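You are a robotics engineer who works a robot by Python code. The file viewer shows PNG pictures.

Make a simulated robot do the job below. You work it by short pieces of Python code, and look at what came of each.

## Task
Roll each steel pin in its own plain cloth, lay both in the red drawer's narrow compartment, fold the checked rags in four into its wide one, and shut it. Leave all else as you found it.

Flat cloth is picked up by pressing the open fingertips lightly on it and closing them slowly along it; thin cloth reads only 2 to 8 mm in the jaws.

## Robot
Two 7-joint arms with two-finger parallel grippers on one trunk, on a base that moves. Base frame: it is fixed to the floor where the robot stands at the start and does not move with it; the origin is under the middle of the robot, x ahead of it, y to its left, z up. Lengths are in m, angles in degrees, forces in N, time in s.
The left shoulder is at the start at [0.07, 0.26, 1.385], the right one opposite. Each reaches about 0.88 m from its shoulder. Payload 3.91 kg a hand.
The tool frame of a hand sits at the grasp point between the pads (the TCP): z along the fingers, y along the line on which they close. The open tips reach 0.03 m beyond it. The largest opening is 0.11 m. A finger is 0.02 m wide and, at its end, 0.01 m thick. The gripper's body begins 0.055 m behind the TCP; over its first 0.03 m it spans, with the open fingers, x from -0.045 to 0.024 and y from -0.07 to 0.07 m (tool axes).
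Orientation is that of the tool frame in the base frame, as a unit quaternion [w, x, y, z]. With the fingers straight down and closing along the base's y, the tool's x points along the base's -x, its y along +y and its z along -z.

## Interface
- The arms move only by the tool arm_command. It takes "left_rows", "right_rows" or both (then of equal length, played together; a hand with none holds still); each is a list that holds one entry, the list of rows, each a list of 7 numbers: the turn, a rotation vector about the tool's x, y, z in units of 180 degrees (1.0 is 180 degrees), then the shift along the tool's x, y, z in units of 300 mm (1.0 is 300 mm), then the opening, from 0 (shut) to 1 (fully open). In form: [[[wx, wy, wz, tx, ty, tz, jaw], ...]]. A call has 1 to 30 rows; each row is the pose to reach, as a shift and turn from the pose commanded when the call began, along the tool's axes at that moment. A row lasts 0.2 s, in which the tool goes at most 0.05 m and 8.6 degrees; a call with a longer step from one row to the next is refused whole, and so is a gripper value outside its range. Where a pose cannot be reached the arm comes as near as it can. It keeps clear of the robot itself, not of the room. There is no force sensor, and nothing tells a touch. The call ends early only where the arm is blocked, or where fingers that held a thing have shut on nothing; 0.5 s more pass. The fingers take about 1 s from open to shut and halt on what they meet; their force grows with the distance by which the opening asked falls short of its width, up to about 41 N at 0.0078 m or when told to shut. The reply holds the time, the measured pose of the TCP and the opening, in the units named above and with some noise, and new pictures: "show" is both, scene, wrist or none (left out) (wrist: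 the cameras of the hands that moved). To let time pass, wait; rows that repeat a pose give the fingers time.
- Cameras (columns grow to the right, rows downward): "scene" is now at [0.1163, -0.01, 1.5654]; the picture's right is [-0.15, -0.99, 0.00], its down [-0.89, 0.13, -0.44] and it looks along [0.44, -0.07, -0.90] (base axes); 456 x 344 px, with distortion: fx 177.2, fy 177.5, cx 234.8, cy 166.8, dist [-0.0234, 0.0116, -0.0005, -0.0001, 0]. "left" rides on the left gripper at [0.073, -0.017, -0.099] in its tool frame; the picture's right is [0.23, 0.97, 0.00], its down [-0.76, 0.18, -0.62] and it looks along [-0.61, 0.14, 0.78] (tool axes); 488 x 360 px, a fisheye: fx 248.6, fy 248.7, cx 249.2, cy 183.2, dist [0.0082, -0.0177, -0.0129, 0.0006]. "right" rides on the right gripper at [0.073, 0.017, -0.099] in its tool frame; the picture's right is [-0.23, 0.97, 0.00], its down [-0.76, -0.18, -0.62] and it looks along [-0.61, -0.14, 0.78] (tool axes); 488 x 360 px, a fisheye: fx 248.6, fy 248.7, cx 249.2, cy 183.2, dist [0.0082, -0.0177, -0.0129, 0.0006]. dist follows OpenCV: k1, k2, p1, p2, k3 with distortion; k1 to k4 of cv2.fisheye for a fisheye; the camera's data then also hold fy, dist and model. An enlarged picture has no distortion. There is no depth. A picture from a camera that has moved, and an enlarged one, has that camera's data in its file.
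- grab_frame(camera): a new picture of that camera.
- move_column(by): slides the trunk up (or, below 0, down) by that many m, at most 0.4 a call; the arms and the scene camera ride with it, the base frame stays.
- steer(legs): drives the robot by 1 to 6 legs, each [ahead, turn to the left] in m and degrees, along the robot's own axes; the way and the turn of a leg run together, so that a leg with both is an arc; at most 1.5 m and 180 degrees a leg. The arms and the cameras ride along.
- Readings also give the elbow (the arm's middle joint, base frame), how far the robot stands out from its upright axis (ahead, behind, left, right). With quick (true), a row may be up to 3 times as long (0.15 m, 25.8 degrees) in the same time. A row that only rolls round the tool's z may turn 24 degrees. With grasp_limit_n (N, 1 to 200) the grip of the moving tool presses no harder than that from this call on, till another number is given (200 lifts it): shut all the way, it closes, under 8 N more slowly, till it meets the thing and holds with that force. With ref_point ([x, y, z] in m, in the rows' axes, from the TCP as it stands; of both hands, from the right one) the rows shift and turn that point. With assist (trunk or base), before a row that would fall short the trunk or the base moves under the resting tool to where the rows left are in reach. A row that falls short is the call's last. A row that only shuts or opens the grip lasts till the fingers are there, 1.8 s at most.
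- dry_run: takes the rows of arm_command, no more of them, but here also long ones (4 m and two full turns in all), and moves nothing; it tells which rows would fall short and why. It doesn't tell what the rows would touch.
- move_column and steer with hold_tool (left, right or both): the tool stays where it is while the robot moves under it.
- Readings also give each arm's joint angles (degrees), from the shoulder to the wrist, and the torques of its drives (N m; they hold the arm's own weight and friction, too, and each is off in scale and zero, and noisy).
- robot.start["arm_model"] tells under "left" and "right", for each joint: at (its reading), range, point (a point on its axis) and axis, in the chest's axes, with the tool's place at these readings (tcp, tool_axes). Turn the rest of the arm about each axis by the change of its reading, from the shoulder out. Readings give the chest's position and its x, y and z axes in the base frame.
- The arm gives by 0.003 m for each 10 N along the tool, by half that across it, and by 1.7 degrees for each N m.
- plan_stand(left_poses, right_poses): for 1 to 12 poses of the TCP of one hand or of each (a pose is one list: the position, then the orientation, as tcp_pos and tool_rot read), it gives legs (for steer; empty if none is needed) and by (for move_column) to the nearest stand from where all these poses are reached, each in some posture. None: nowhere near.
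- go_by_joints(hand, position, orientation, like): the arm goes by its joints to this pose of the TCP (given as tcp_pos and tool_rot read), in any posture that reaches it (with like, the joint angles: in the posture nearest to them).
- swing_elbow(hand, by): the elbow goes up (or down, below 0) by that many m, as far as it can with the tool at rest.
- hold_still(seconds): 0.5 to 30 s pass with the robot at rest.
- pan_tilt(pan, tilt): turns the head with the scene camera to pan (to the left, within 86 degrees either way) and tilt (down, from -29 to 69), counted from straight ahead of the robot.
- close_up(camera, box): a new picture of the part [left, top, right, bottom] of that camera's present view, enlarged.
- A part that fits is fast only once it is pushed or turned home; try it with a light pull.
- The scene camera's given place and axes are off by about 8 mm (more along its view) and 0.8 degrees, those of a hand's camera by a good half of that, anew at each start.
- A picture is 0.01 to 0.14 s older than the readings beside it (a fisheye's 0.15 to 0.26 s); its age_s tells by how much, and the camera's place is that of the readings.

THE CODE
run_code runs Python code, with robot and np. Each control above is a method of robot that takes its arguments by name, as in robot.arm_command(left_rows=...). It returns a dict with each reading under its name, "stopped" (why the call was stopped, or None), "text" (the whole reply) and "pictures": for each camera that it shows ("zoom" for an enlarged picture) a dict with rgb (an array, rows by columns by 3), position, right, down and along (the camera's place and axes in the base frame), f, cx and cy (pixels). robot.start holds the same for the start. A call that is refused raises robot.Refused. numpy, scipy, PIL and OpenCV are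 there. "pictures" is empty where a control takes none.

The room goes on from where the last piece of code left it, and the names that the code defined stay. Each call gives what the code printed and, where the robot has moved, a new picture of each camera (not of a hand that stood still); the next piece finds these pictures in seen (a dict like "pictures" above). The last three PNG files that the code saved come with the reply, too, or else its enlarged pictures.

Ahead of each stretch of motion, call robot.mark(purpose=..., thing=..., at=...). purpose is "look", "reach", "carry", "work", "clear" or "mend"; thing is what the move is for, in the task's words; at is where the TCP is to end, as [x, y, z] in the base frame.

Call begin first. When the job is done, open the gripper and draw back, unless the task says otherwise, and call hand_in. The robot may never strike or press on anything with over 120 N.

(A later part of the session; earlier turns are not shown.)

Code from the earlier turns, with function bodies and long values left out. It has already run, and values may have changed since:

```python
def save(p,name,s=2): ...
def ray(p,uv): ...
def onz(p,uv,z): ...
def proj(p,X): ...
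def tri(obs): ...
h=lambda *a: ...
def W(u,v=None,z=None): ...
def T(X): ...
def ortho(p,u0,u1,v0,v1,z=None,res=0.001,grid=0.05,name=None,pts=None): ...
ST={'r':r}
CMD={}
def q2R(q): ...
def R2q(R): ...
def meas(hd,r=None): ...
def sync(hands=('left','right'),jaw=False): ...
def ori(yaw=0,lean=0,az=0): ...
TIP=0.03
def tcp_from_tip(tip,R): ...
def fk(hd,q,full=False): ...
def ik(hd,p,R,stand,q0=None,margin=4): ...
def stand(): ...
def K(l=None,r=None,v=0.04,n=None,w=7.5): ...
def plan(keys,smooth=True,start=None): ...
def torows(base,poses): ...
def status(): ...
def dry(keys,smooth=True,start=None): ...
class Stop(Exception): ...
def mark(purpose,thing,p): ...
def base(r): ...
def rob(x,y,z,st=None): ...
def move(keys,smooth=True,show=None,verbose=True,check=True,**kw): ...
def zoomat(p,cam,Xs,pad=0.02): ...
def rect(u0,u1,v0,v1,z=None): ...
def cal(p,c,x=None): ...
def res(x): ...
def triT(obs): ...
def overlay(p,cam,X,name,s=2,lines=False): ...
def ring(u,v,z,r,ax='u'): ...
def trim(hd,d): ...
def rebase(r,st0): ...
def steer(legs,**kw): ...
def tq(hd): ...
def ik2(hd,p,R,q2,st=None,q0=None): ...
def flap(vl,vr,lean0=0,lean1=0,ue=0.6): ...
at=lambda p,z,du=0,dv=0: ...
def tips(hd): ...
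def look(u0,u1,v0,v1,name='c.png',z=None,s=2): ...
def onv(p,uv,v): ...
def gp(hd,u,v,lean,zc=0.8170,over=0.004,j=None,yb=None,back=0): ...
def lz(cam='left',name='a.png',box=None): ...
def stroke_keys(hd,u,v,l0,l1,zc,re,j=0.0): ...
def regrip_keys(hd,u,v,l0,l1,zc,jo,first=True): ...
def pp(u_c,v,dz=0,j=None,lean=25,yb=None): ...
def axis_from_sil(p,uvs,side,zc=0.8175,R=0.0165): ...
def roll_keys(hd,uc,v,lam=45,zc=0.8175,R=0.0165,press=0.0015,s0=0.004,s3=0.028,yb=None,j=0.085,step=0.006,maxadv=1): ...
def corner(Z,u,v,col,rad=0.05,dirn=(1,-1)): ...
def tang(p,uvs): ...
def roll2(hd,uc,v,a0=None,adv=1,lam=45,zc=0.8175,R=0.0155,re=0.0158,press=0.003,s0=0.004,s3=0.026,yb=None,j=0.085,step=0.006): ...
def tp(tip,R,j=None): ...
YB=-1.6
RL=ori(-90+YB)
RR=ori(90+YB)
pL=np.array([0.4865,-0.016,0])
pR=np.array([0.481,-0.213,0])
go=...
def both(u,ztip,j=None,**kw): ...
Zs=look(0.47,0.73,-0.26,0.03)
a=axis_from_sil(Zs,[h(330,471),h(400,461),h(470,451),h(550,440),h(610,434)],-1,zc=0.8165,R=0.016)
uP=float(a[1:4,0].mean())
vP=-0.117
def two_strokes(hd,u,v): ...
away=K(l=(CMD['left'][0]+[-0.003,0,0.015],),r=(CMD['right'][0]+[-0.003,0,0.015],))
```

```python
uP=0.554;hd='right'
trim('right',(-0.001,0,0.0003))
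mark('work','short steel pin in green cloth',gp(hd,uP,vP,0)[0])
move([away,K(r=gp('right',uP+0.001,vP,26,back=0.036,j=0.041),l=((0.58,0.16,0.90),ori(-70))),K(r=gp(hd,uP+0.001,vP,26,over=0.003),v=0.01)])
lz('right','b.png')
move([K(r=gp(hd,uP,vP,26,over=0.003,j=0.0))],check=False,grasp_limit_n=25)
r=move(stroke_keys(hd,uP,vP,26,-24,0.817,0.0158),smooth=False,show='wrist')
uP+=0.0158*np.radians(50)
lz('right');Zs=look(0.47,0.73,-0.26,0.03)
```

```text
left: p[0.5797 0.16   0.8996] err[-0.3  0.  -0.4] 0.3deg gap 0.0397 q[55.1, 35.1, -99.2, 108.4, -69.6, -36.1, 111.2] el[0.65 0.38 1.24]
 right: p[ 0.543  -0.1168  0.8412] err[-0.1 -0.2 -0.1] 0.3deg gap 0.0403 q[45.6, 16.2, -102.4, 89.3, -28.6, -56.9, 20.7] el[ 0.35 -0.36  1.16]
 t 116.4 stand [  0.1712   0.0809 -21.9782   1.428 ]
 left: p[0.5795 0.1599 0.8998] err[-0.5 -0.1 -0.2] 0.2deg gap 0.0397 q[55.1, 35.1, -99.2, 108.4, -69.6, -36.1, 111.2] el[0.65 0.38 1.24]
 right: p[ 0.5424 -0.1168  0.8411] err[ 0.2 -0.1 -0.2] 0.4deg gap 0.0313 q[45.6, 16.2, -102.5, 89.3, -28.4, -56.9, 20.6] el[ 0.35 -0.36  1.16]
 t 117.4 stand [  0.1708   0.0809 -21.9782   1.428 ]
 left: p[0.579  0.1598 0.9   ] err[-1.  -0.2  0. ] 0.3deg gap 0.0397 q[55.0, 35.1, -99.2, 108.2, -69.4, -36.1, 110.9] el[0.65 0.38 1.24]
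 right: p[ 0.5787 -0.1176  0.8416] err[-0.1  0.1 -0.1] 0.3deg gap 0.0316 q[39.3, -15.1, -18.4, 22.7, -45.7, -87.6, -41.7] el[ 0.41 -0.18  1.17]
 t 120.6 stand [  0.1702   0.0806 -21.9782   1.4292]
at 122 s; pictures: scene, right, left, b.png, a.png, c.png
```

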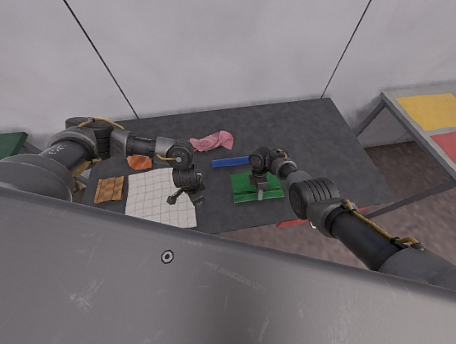

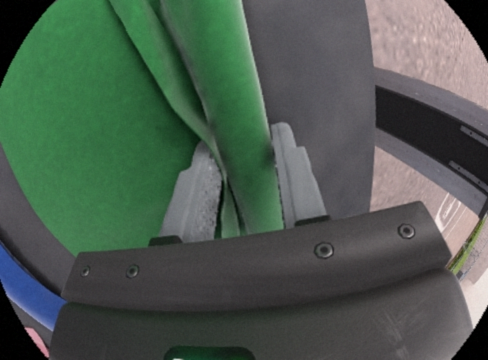

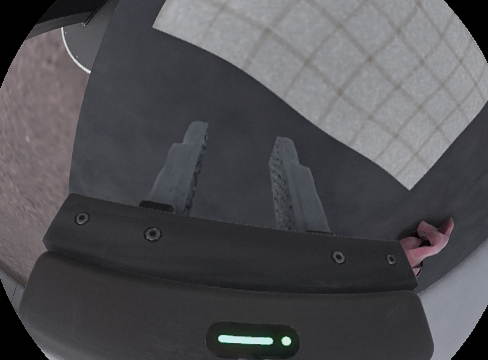

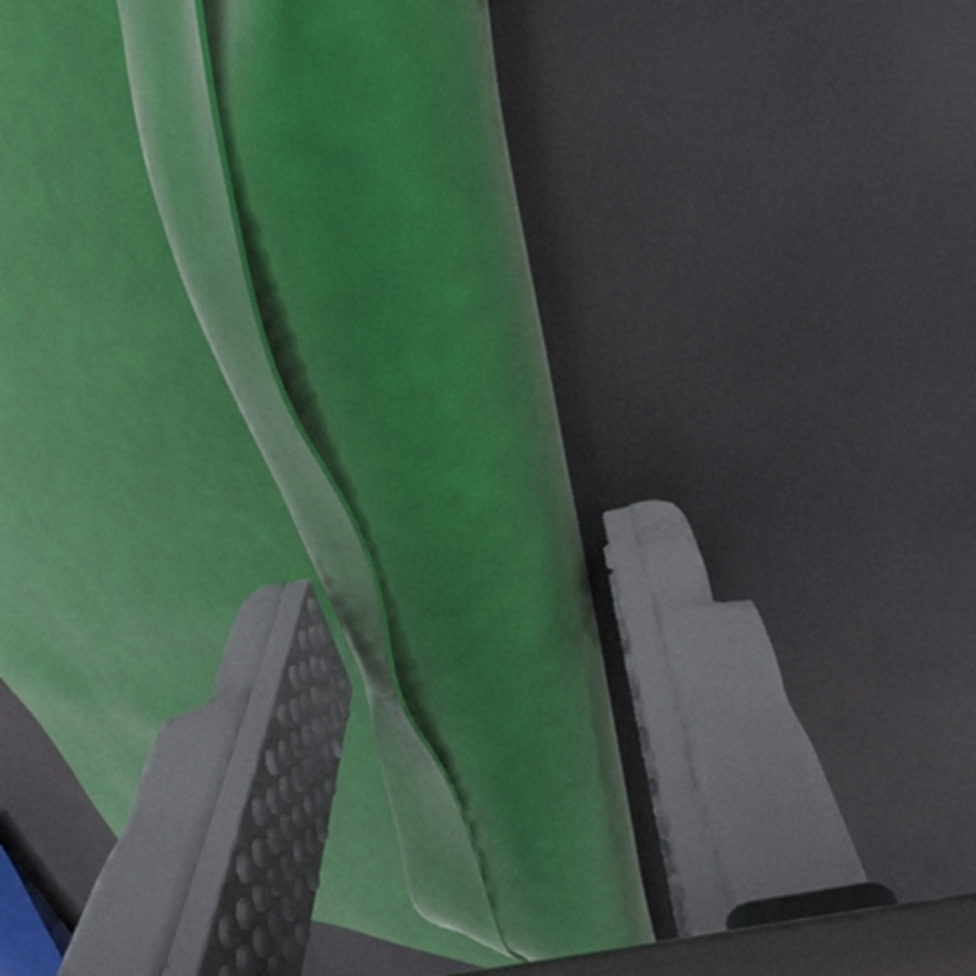

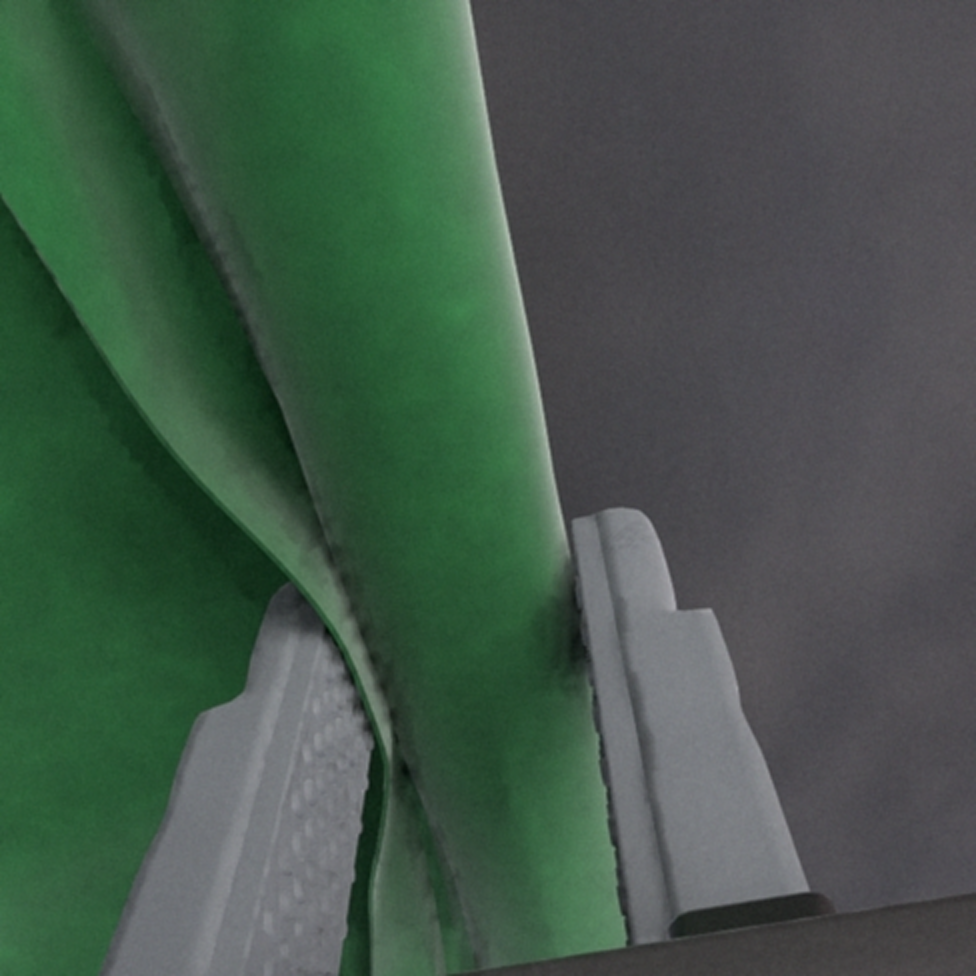

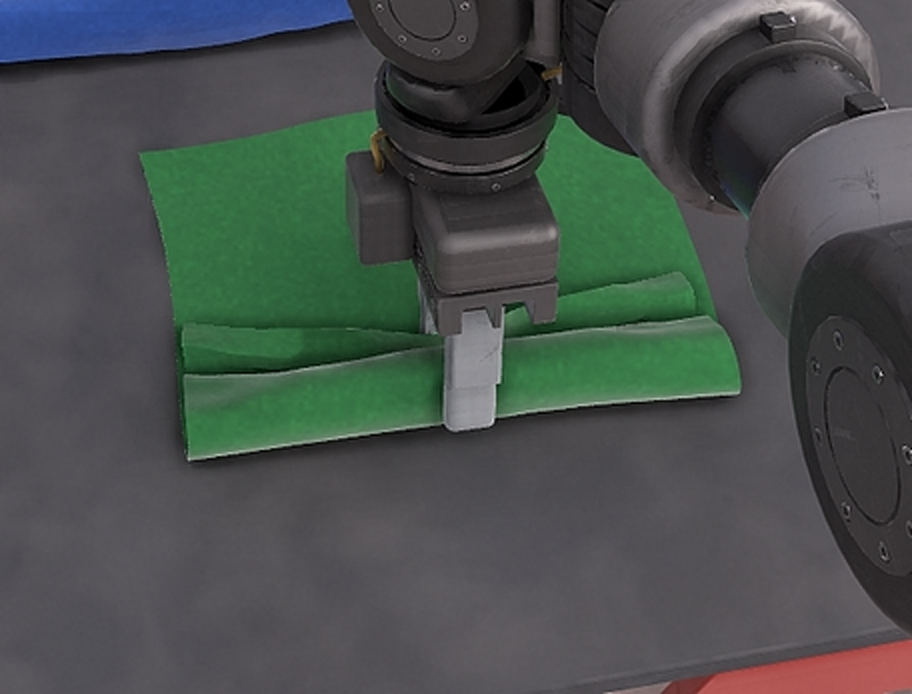

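```python
def gps(hd,u,v,lean,sh,**kw):
    p,R,j=gp(hd,u,v,lean,**kw);la=np.radians(lean);return (p+sh*np.array([np.cos(la),0,np.sin(la)]),R,j)
vP-=0.0004
ks=[K(r=gps(hd,uP,vP,-24,0.001,zc=0.8195,over=0.003,j=0.044)),K(r=gps(hd,uP,vP,-10,0.009,zc=0.818,over=0.003,j=0.06)),K(r=gps(hd,uP,vP,12,0.012,zc=0.818,over=0.003,j=0.066)),K(r=gps(hd,uP,vP,26,0.012,zc=0.818,over=0.003,j=0.066))]
move(ks,smooth=False);lz('right','b.png')
move([K(r=gp(hd,uP,vP,26,zc=0.818,over=0.003,j=0.034),n=4)],check=False,verbose=False)
move([K(r=gp(hd,uP,vP,26,zc=0.818,over=0.003,j=0.0))],check=False)
r=move(stroke_keys(hd,uP,vP,26,-24,0.818,0.016),smooth=False,show='wrist')
uP+=0.016*np.radians(50)
lz('right');Zs=look(0.47,0.73,-0.26,0.03)
```

```text
left: p[0.5797 0.1602 0.8996] err[-0.3  0.2 -0.4] 0.3deg gap 0.0397 q[55.0, 35.1, -99.2, 108.2, -69.4, -36.1, 110.9] el[0.65 0.38 1.24]
 right: p[ 0.5667 -0.1169  0.8472] err[-0.1  0.2 -0.3] 0.4deg gap 0.067 q[24.1, 15.3, -68.2, 87.0, -19.2, -63.2, -21.6] el[ 0.26 -0.31  1.09]
 t 124.2 stand [  0.1711   0.0813 -21.9782   1.4292]
 left: p[0.5793 0.16   0.8998] err[-0.7 -0.  -0.2] 0.3deg gap 0.0397 q[55.0, 35.1, -99.2, 108.2, -69.4, -36.1, 110.9] el[0.65 0.38 1.24]
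 right: p[ 0.5558 -0.1168  0.8423] err[-0.2  0.3  0. ] 0.4deg gap 0.0313 q[23.8, 16.3, -70.3, 87.9, -16.8, -63.0, -21.7] el[ 0.26 -0.32  1.09]
 t 126.2 stand [  0.1706   0.0809 -21.9782   1.4292]
 left: p[0.5791 0.1597 0.9   ] err[-0.9 -0.3  0. ] 0.2deg gap 0.0397 q[55.0, 35.1, -99.2, 108.3, -69.4, -36.1, 111.0] el[0.65 0.38 1.24]
 right: p[ 0.5925 -0.1172  0.8429] err[-0.3  0.9  0.2] 0.1deg gap 0.0313 q[44.2, -17.0, -20.3, 13.4, -37.8, -82.3, -48.4] el[ 0.43 -0.18  1.19]
 t 128.9 stand [  0.1702   0.0805 -21.9782   1.429 ]
at 129 s; pictures: scene, right, b.png, a.png, c.png
```

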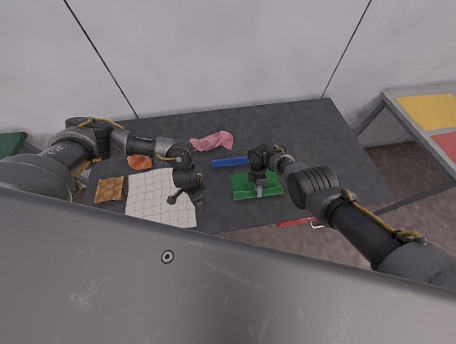

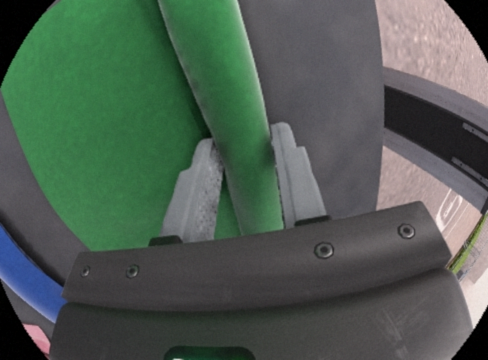

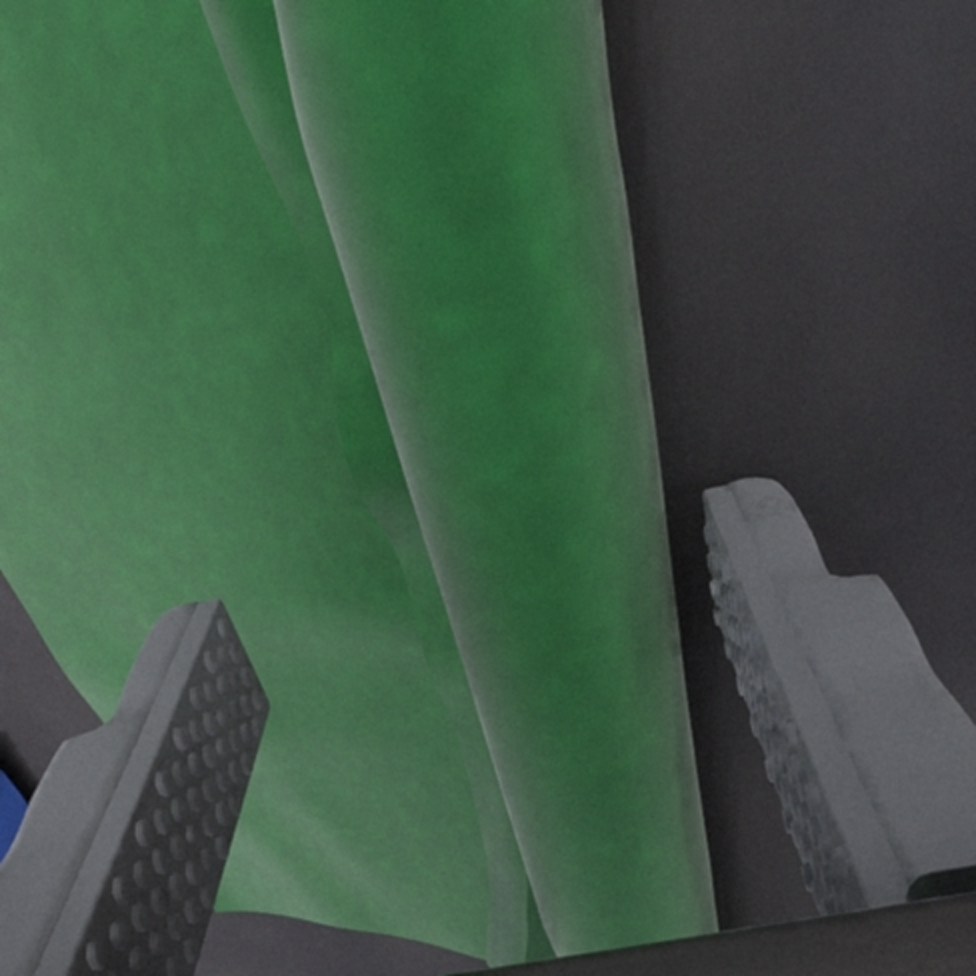

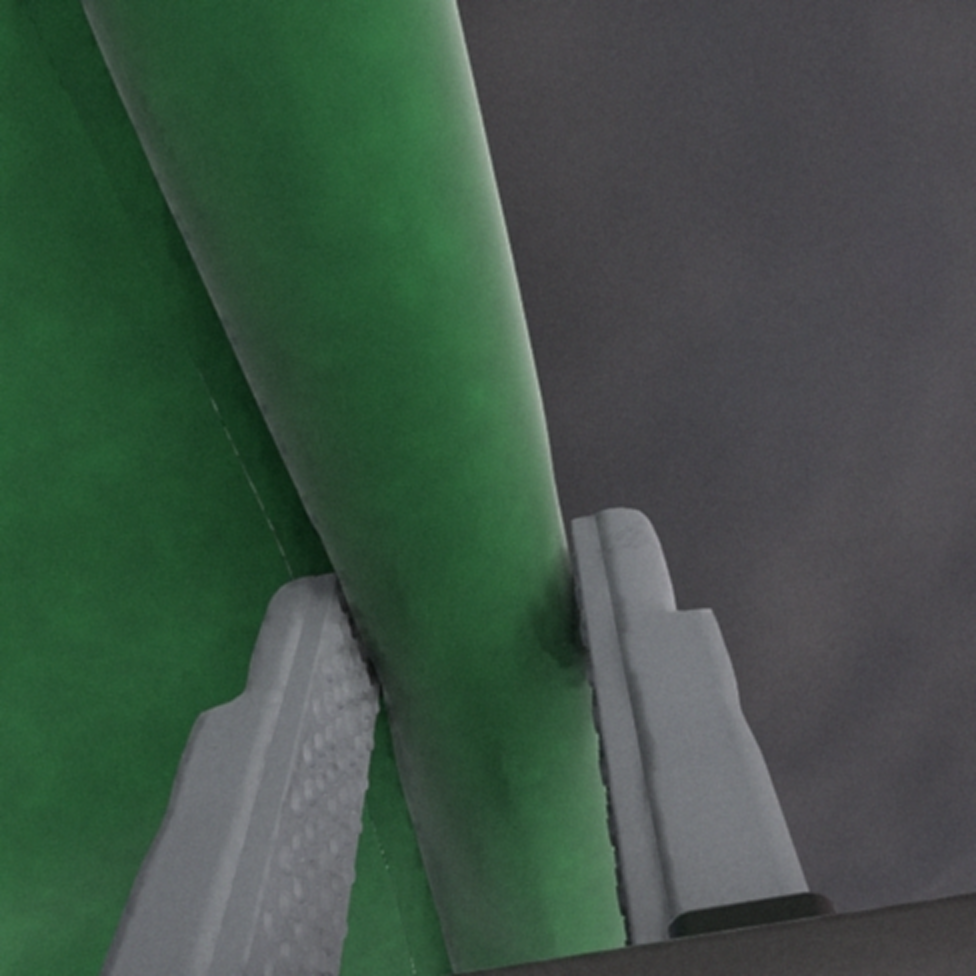

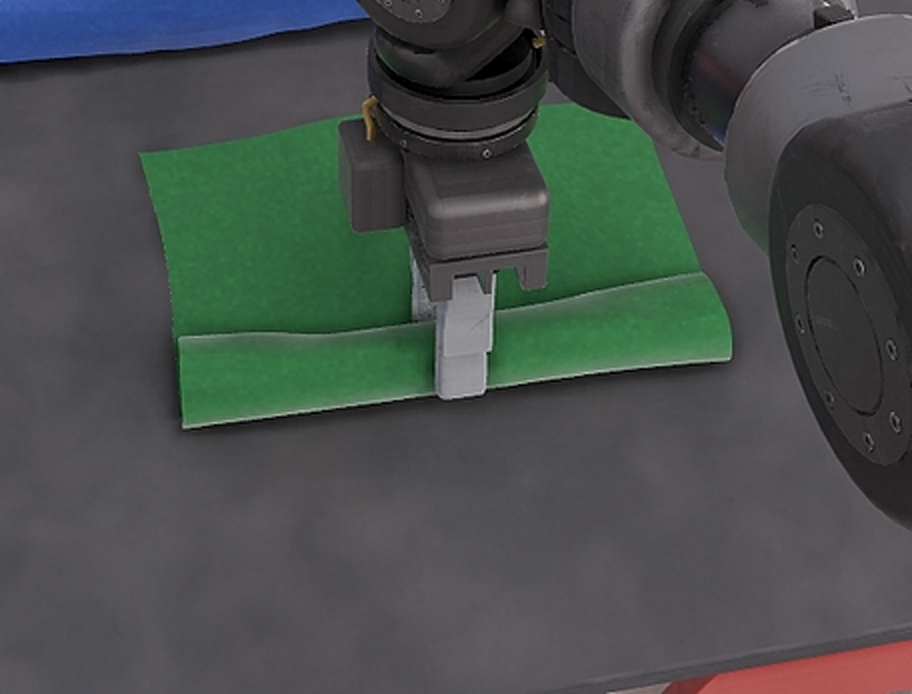

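```python
vP=-0.118
pre,ks,off,adv=roll2(hd,uP,vP,press=0.004,zc=0.8175,j=0.07,s0=0.006);print(adv)
move([K(r=gp(hd,uP,vP,-24,zc=0.8195,over=0.003,j=0.044)),K(r=gp(hd,uP,vP,-12,zc=0.8195,over=0.003,back=0.032)),K(r=(pre['right'][0]+[-0.002,0,0.016],pre['right'][1],0.07)),pre]+ks,show='wrist');print(tq(hd))
lz('right',box=[100,0,400,240]);Zs=look(0.52,0.8,-0.26,0.03)
```

```text
0.06481858196335936
 left: p[0.5796 0.16   0.8998] err[-0.4  0.  -0.2] 0.3deg gap 0.0397 q[55.1, 35.1, -99.2, 108.4, -69.5, -36.1, 111.1] el[0.65 0.38 1.24]
 right: p[ 0.6589 -0.1201  0.8358] err[-0.   0.1  0.3] 0.3deg gap 0.0685 q[10.1, -3.1, -39.6, 68.5, 12.7, -34.8, 9.0] el[ 0.24 -0.18  1.06]
 t 135.6 stand [  0.1708   0.081  -21.9782   1.4285]
[ 9.47 -5.9  -0.06  6.32  0.28  0.5  -0.03]
at 136 s; pictures: scene, right, a.png, c.png
```

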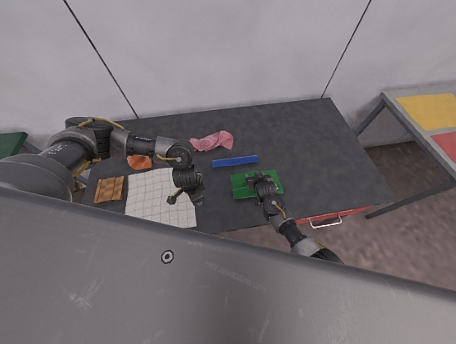

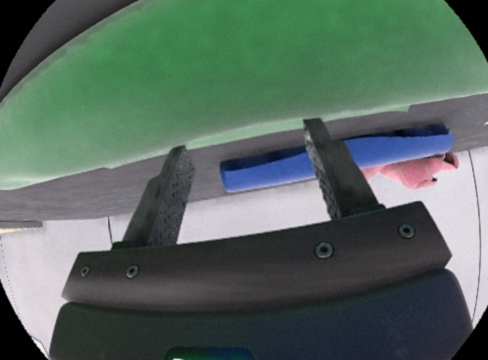

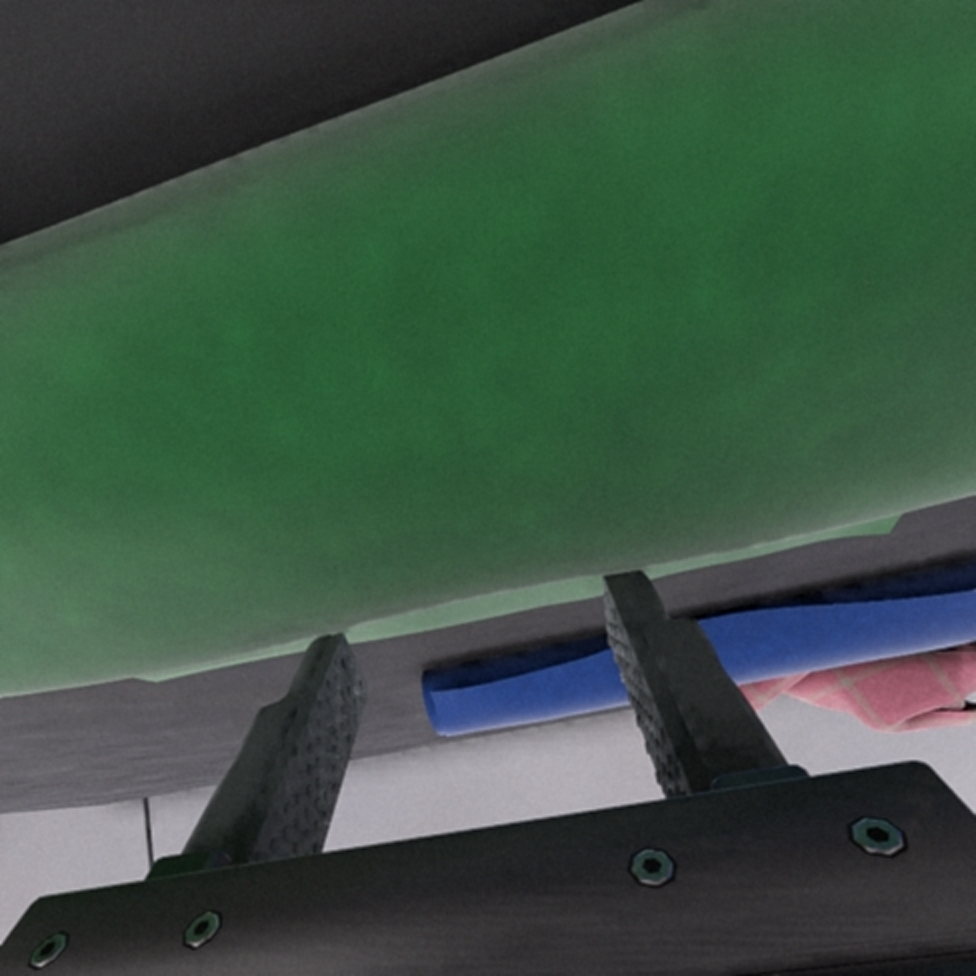

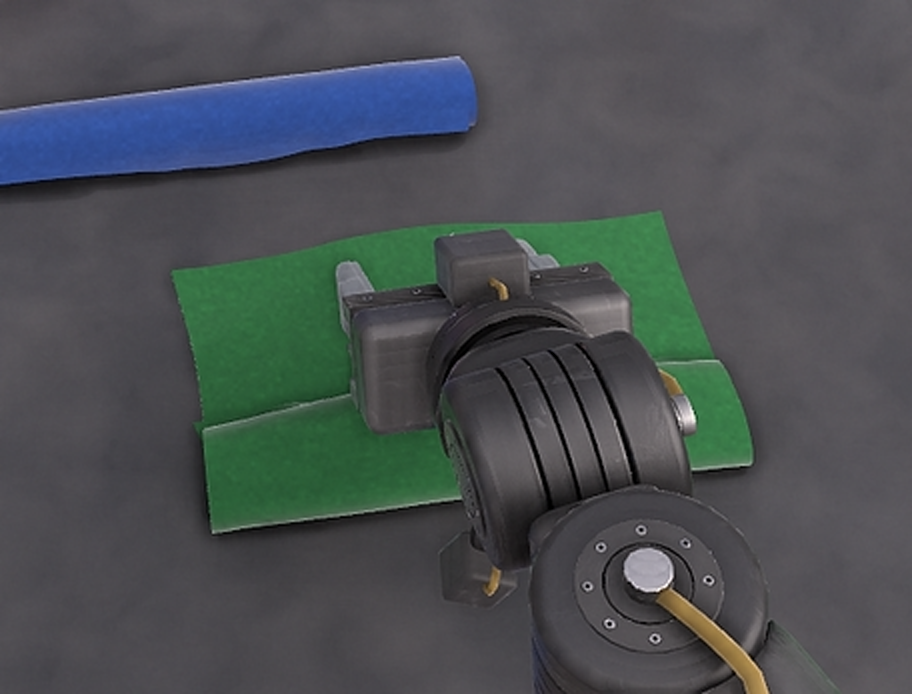

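```python
print(axis_from_sil(Zs,[h(211,533),h(330,517),h(455,501),h(700,469),h(750,465)],-1,zc=0.8165,R=0.016))
print(T(onz(Zs,[h(205,430),h(345,397),h(665,362),h(718,360)],0.82)),T(onz(Zs,[h(172,271),h(660,211)],0.8015)))
mark('mend','short steel pin in green cloth',(0.55,-0.118,0.87))
R45=CMD[hd][1]
r=move([K(r=((0.662,-0.12,0.86),),v=0.025),K(r=((0.63,-0.119,0.878),)),K(r=((0.56,-0.118,0.875),))],show='wrist')
lz('right',box=[60,0,420,260]);Zs=look(0.52,0.74,-0.26,0.03)
```

```text
[[ 0.5874  0.0013]
 [ 0.5856 -0.0509]
 [ 0.5833 -0.1062]
 [ 0.5792 -0.2163]
 [ 0.5772 -0.2386]]
[[ 0.6167 -0.004   0.82  ]
 [ 0.6215 -0.0685  0.82  ]
 [ 0.6134 -0.2148  0.82  ]
 [ 0.6102 -0.2388  0.82  ]] [[ 0.7071 -0.0036  0.8015]
 [ 0.6989 -0.2418  0.8015]]
 left: p[0.5796 0.16   0.8997] err[-0.4  0.  -0.3] 0.3deg gap 0.0397 q[55.0, 35.1, -99.2, 108.3, -69.5, -36.1, 111.0] el[0.65 0.38 1.24]
 right: p[ 0.56   -0.1177  0.8749] err[-0.   0.3 -0.1] 0.4deg gap 0.0685 q[-2.8, 6.1, -44.8, 94.3, 21.6, -44.1, 3.9] el[ 0.13 -0.2   1.05]
 t 137.0 stand [  0.171    0.0809 -21.9782   1.4288]
at 137 s; pictures: scene, right, a.png, c.png
```

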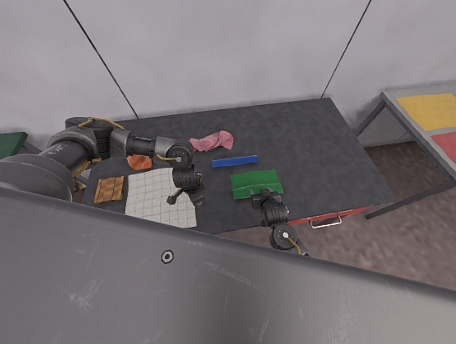

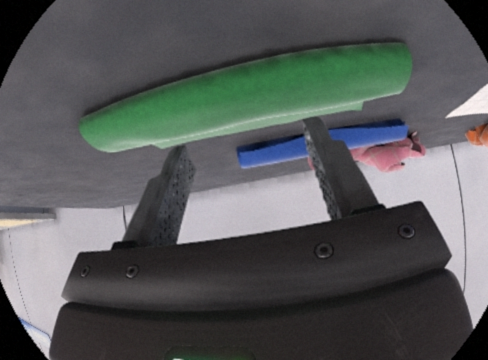

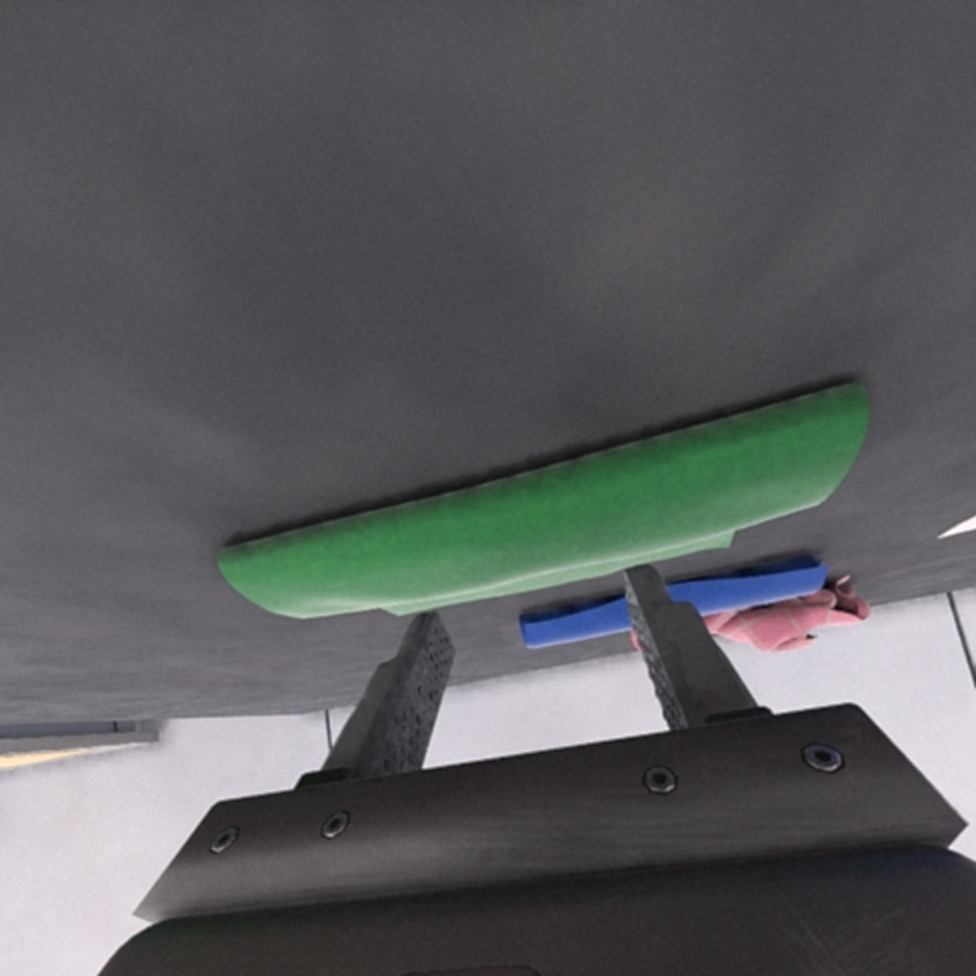

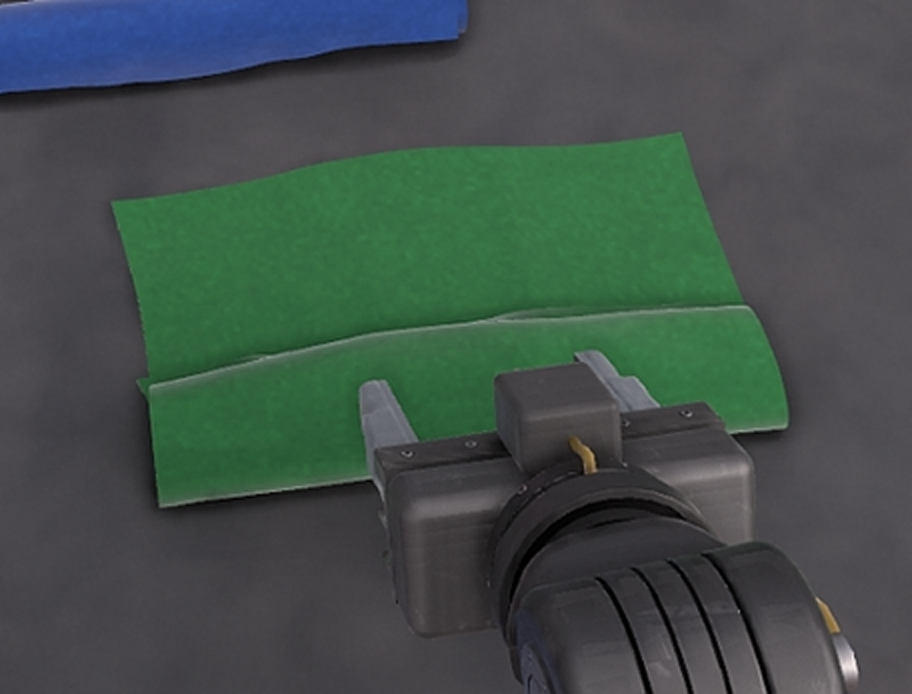

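```python
mark('look','short steel pin in green cloth',(0.6,0.05,0.86))
Rl=ori(-90,35,-90)
r=move([K(l=tp((0.6,0.03,0.835),Rl,0.10))],show='wrist')
zl=lz('left',box=[170,70,330,200])
```

```text
left: p[0.6    0.0474 0.8593] err[ 0.   0.2 -0.3] 0.4deg gap 0.0995 q[43.2, 37.7, -96.6, 95.0, -18.8, -20.3, 51.2] el[0.61 0.41 1.19]
 right: p[ 0.56   -0.1179  0.8749] err[ 0.   0.1 -0.1] 0.3deg gap 0.0685 q[-2.7, 6.1, -44.8, 94.4, 21.7, -44.2, 3.8] el[ 0.13 -0.2   1.05]
 t 138.7 stand [  0.1707   0.0808 -21.9782   1.4282]
at 139 s; pictures: scene, left, a.png
```

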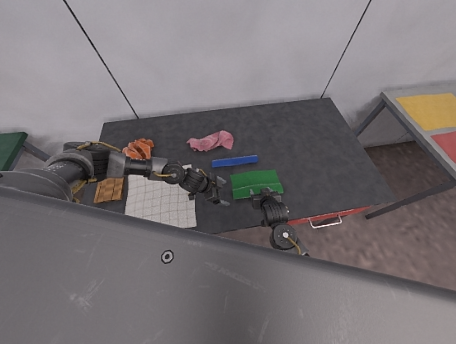

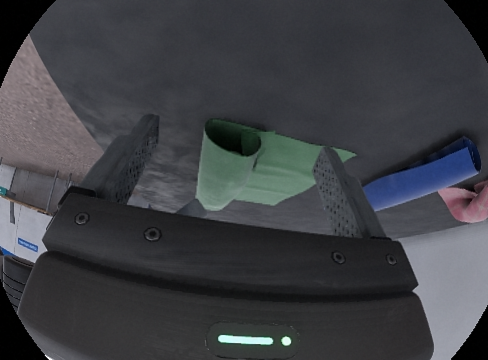

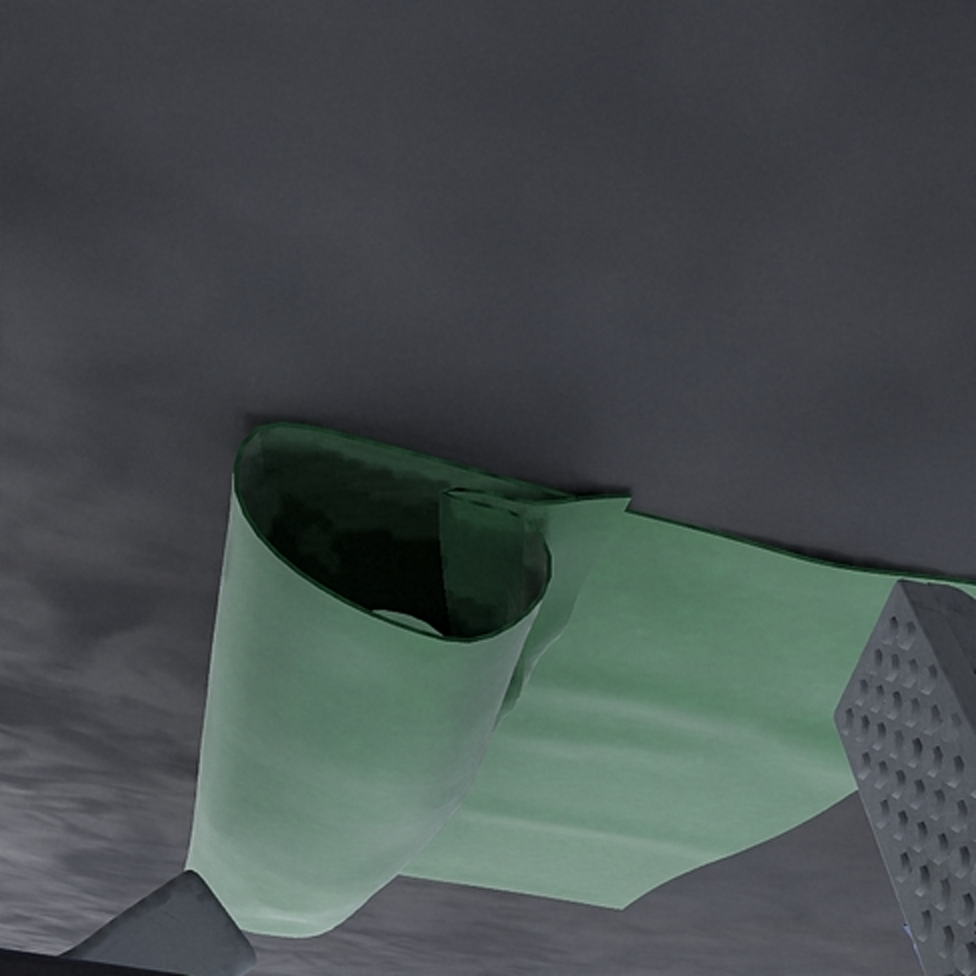

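```python
print(onv(zl,[h(372,611),h(400,610),h(443,635)],-0.053))
print(onv(zl,[h(236,470),h(270,425),h(445,492),h(550,570),h(450,640),h(630,493)],0.0))
uP=0.585
mark('work','short steel pin in green cloth',gp(hd,uP,vP,0)[0])
ks=[K(r=gps(hd,uP,vP,26,0.011,zc=0.8175,over=0.003,back=0.034,j=0.066)),K(r=gps(hd,uP,vP,26,0.011,zc=0.8175,over=0.003,j=0.066),v=0.012),K(r=gp(hd,uP,vP,26,zc=0.8175,over=0.003,j=0.034),n=4)]
dry(ks+stroke_keys(hd,uP,vP,26,-24,0.818,0.016))
move(ks,verbose=False)
move([K(r=gp(hd,uP,vP,26,zc=0.8175,over=0.003,j=0.0))],check=False)
lz('left','b.png',box=[170,70,330,200])
r=move(stroke_keys(hd,uP,vP,26,-22,0.8185,0.016),smooth=False,show='wrist')
uP+=0.016*np.radians(48)
zl=lz('left',box=[170,70,330,200]);Zs=look(0.52,0.74,-0.26,0.03)
```

```text
[[ 0.5968 -0.053   0.8041]
 [ 0.6016 -0.053   0.8029]
 [ 0.6097 -0.053   0.8061]]
[[0.5733 0.     0.8111]
 [0.5766 0.     0.8034]
 [0.6014 0.     0.8081]
 [0.6173 0.     0.8166]
 [0.6049 0.     0.8296]
 [0.6275 0.     0.8024]]
dry 27 : right hand would fall short: row 27 (row 27: the arm would meet the robot's body; short by 0.003 m and 4.0 degrees; the last pose is in reach with the trunk moved by -0.1 m; with assist the robot looks for a place from which the rows are in reach)
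 left: p[0.5999 0.0473 0.859 ] err[-0.1  0.1 -0.6] 0.4deg gap 0.0995 q[43.1, 37.6, -96.6, 95.0, -18.7, -20.3, 51.2] el[0.61 0.41 1.19]
 right: p[ 0.5728 -0.1176  0.8415] err[-0.3  0.1 -0.3] 0.1deg gap 0.0313 q[20.6, 13.5, -63.2, 85.2, -14.0, -62.7, -31.2] el[ 0.25 -0.3   1.08]
 t 143.9 stand [  0.1707   0.0809 -21.9782   1.4282]
 left: p[0.6    0.0472 0.8589] err[ 0.   0.  -0.7] 0.3deg gap 0.0995 q[43.1, 37.6, -96.6, 95.0, -18.7, -20.3, 51.2] el[0.61 0.41 1.19]
 right: p[ 0.6069 -0.1183  0.843 ] err[-1.6  0.4 -0.5] 2.1deg gap 0.031 q[40.7, -15.9, -20.2, 22.4, -36.9, -84.2, -49.1] el[ 0.42 -0.18  1.17]
 t 146.3 stand [  0.1711   0.0808 -21.9839   1.4281]
at 148 s; pictures: scene, right, b.png, a.png, c.png
```

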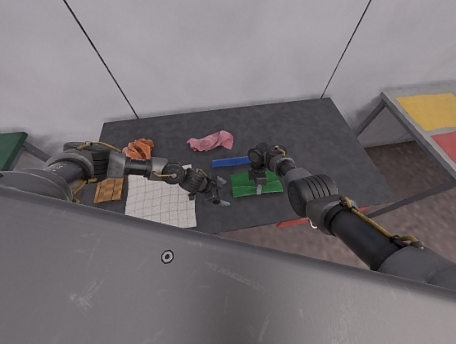

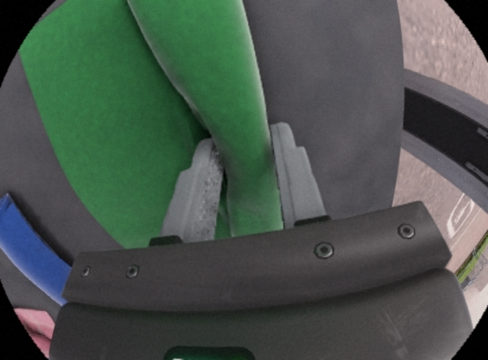

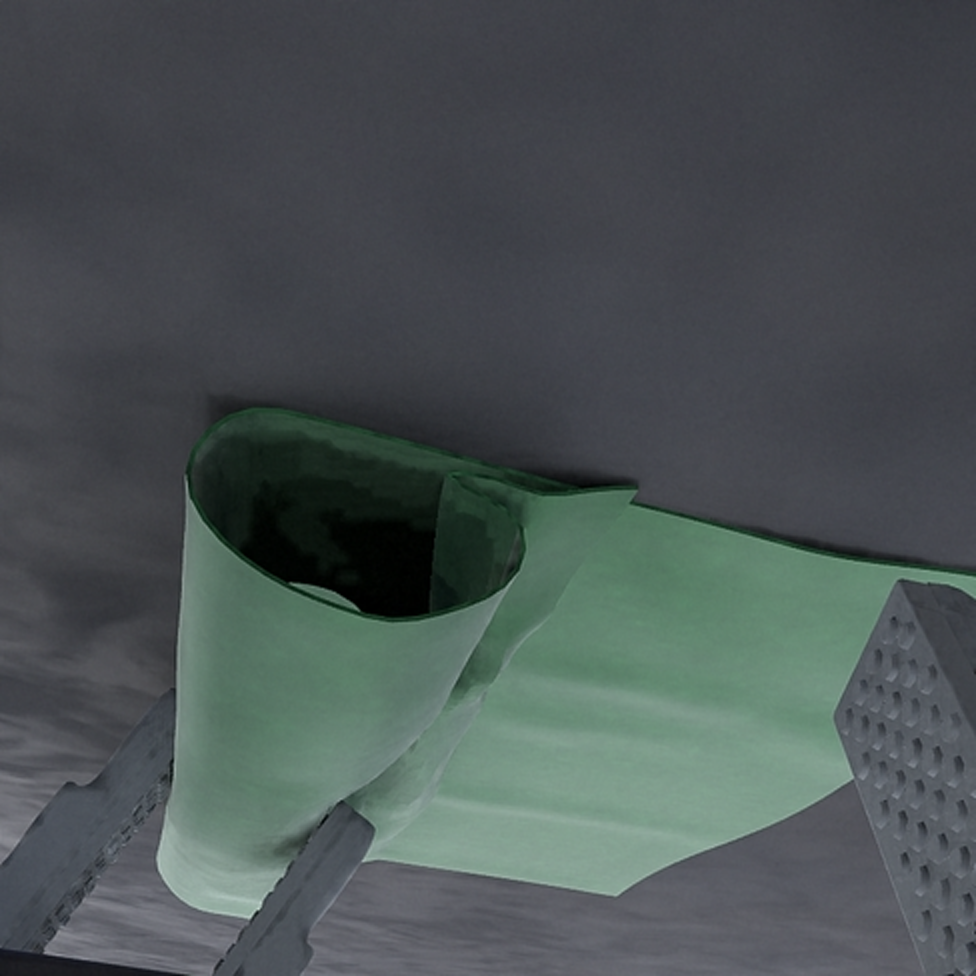

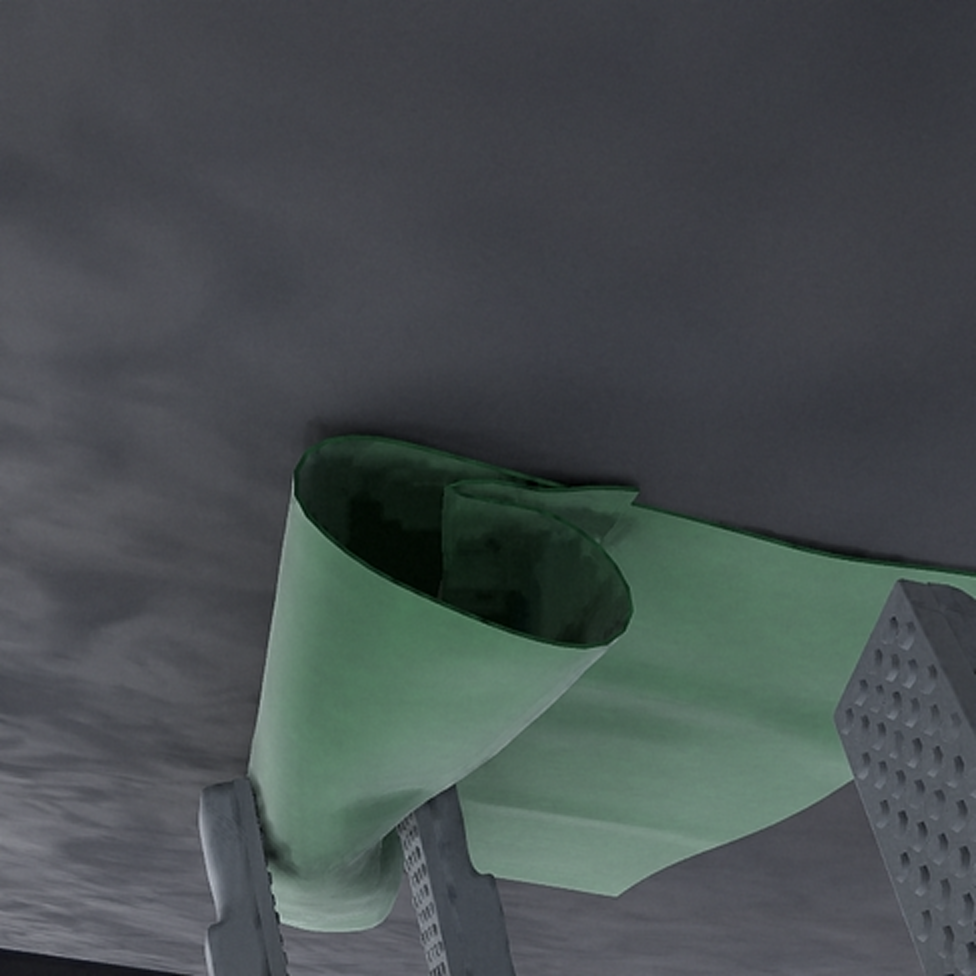

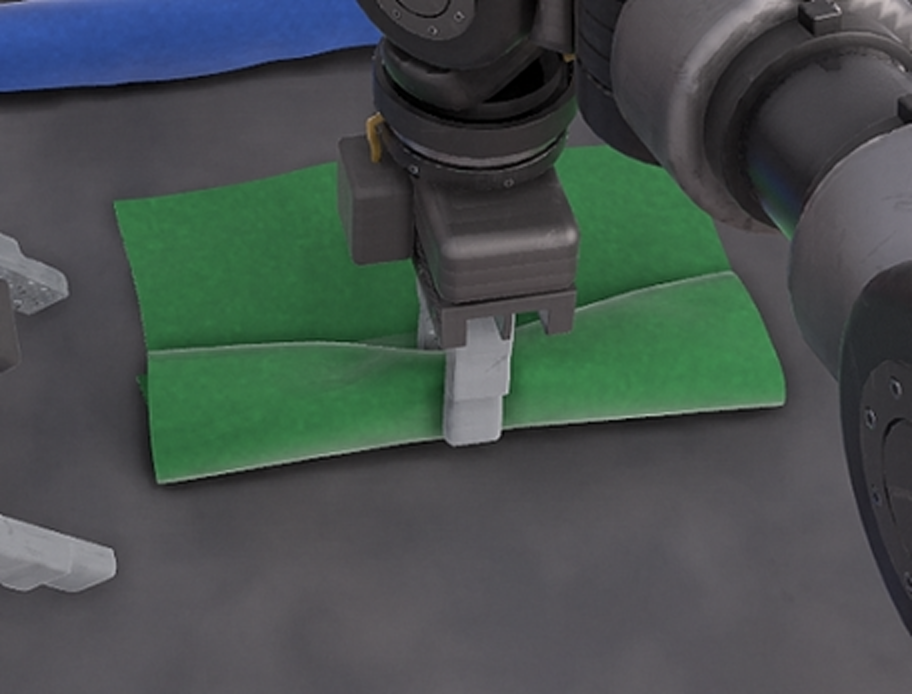

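```python
uP=0.5975
ks=[K(r=gps(hd,uP,vP,-20,0.002,zc=0.8195,over=0.003,j=0.044)),K(r=gps(hd,uP,vP,-8,0.006,zc=0.819,over=0.003,j=0.054)),K(r=gps(hd,uP,vP,26,0.009,zc=0.8185,over=0.003,j=0.06)),K(r=gp(hd,uP,vP,26,zc=0.8185,over=0.003,j=0.034),n=3)]
dry(ks+stroke_keys(hd,uP,vP,26,-16,0.8195,0.016))
move(ks,smooth=False,verbose=False)
move([K(r=gp(hd,uP,vP,26,zc=0.8185,over=0.003,j=0.0))],check=False)
r=move(stroke_keys(hd,uP,vP,26,-16,0.8195,0.016),smooth=False,show='wrist')
uP+=0.016*np.radians(42)
zl=lz('left',box=[170,70,330,200]);Zs=look(0.52,0.74,-0.26,0.03)
```

```text
dry 17 : every row is in reach
 left: p[0.5998 0.0472 0.8591] err[-0.2  0.  -0.5] 0.4deg gap 0.0995 q[43.1, 37.6, -96.6, 95.0, -18.7, -20.3, 51.2] el[0.61 0.41 1.19]
 right: p[ 0.5838 -0.1176  0.8422] err[-1.9  0.1 -0.6] 2.1deg gap 0.031 q[23.5, 13.9, -67.8, 83.9, -11.7, -60.5, -29.1] el[ 0.26 -0.3   1.09]
 t 156.0 stand [  0.1705   0.0808 -21.9782   1.4282]
 left: p[0.6004 0.0473 0.8587] err[ 0.4  0.1 -0.9] 0.3deg gap 0.0995 q[43.1, 37.6, -96.6, 95.0, -18.7, -20.3, 51.2] el[0.61 0.41 1.19]
 right: p[ 0.615  -0.1187  0.8455] err[-1.7 -0.1  0. ] 2.1deg gap 0.0307 q[38.0, -13.4, -23.2, 30.9, -46.4, -82.1, -39.3] el[ 0.4  -0.19  1.16]
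 t 157.7 stand [  0.1716   0.0809 -21.9839   1.4281]
at 160 s; pictures: scene, right, a.png, c.png
```

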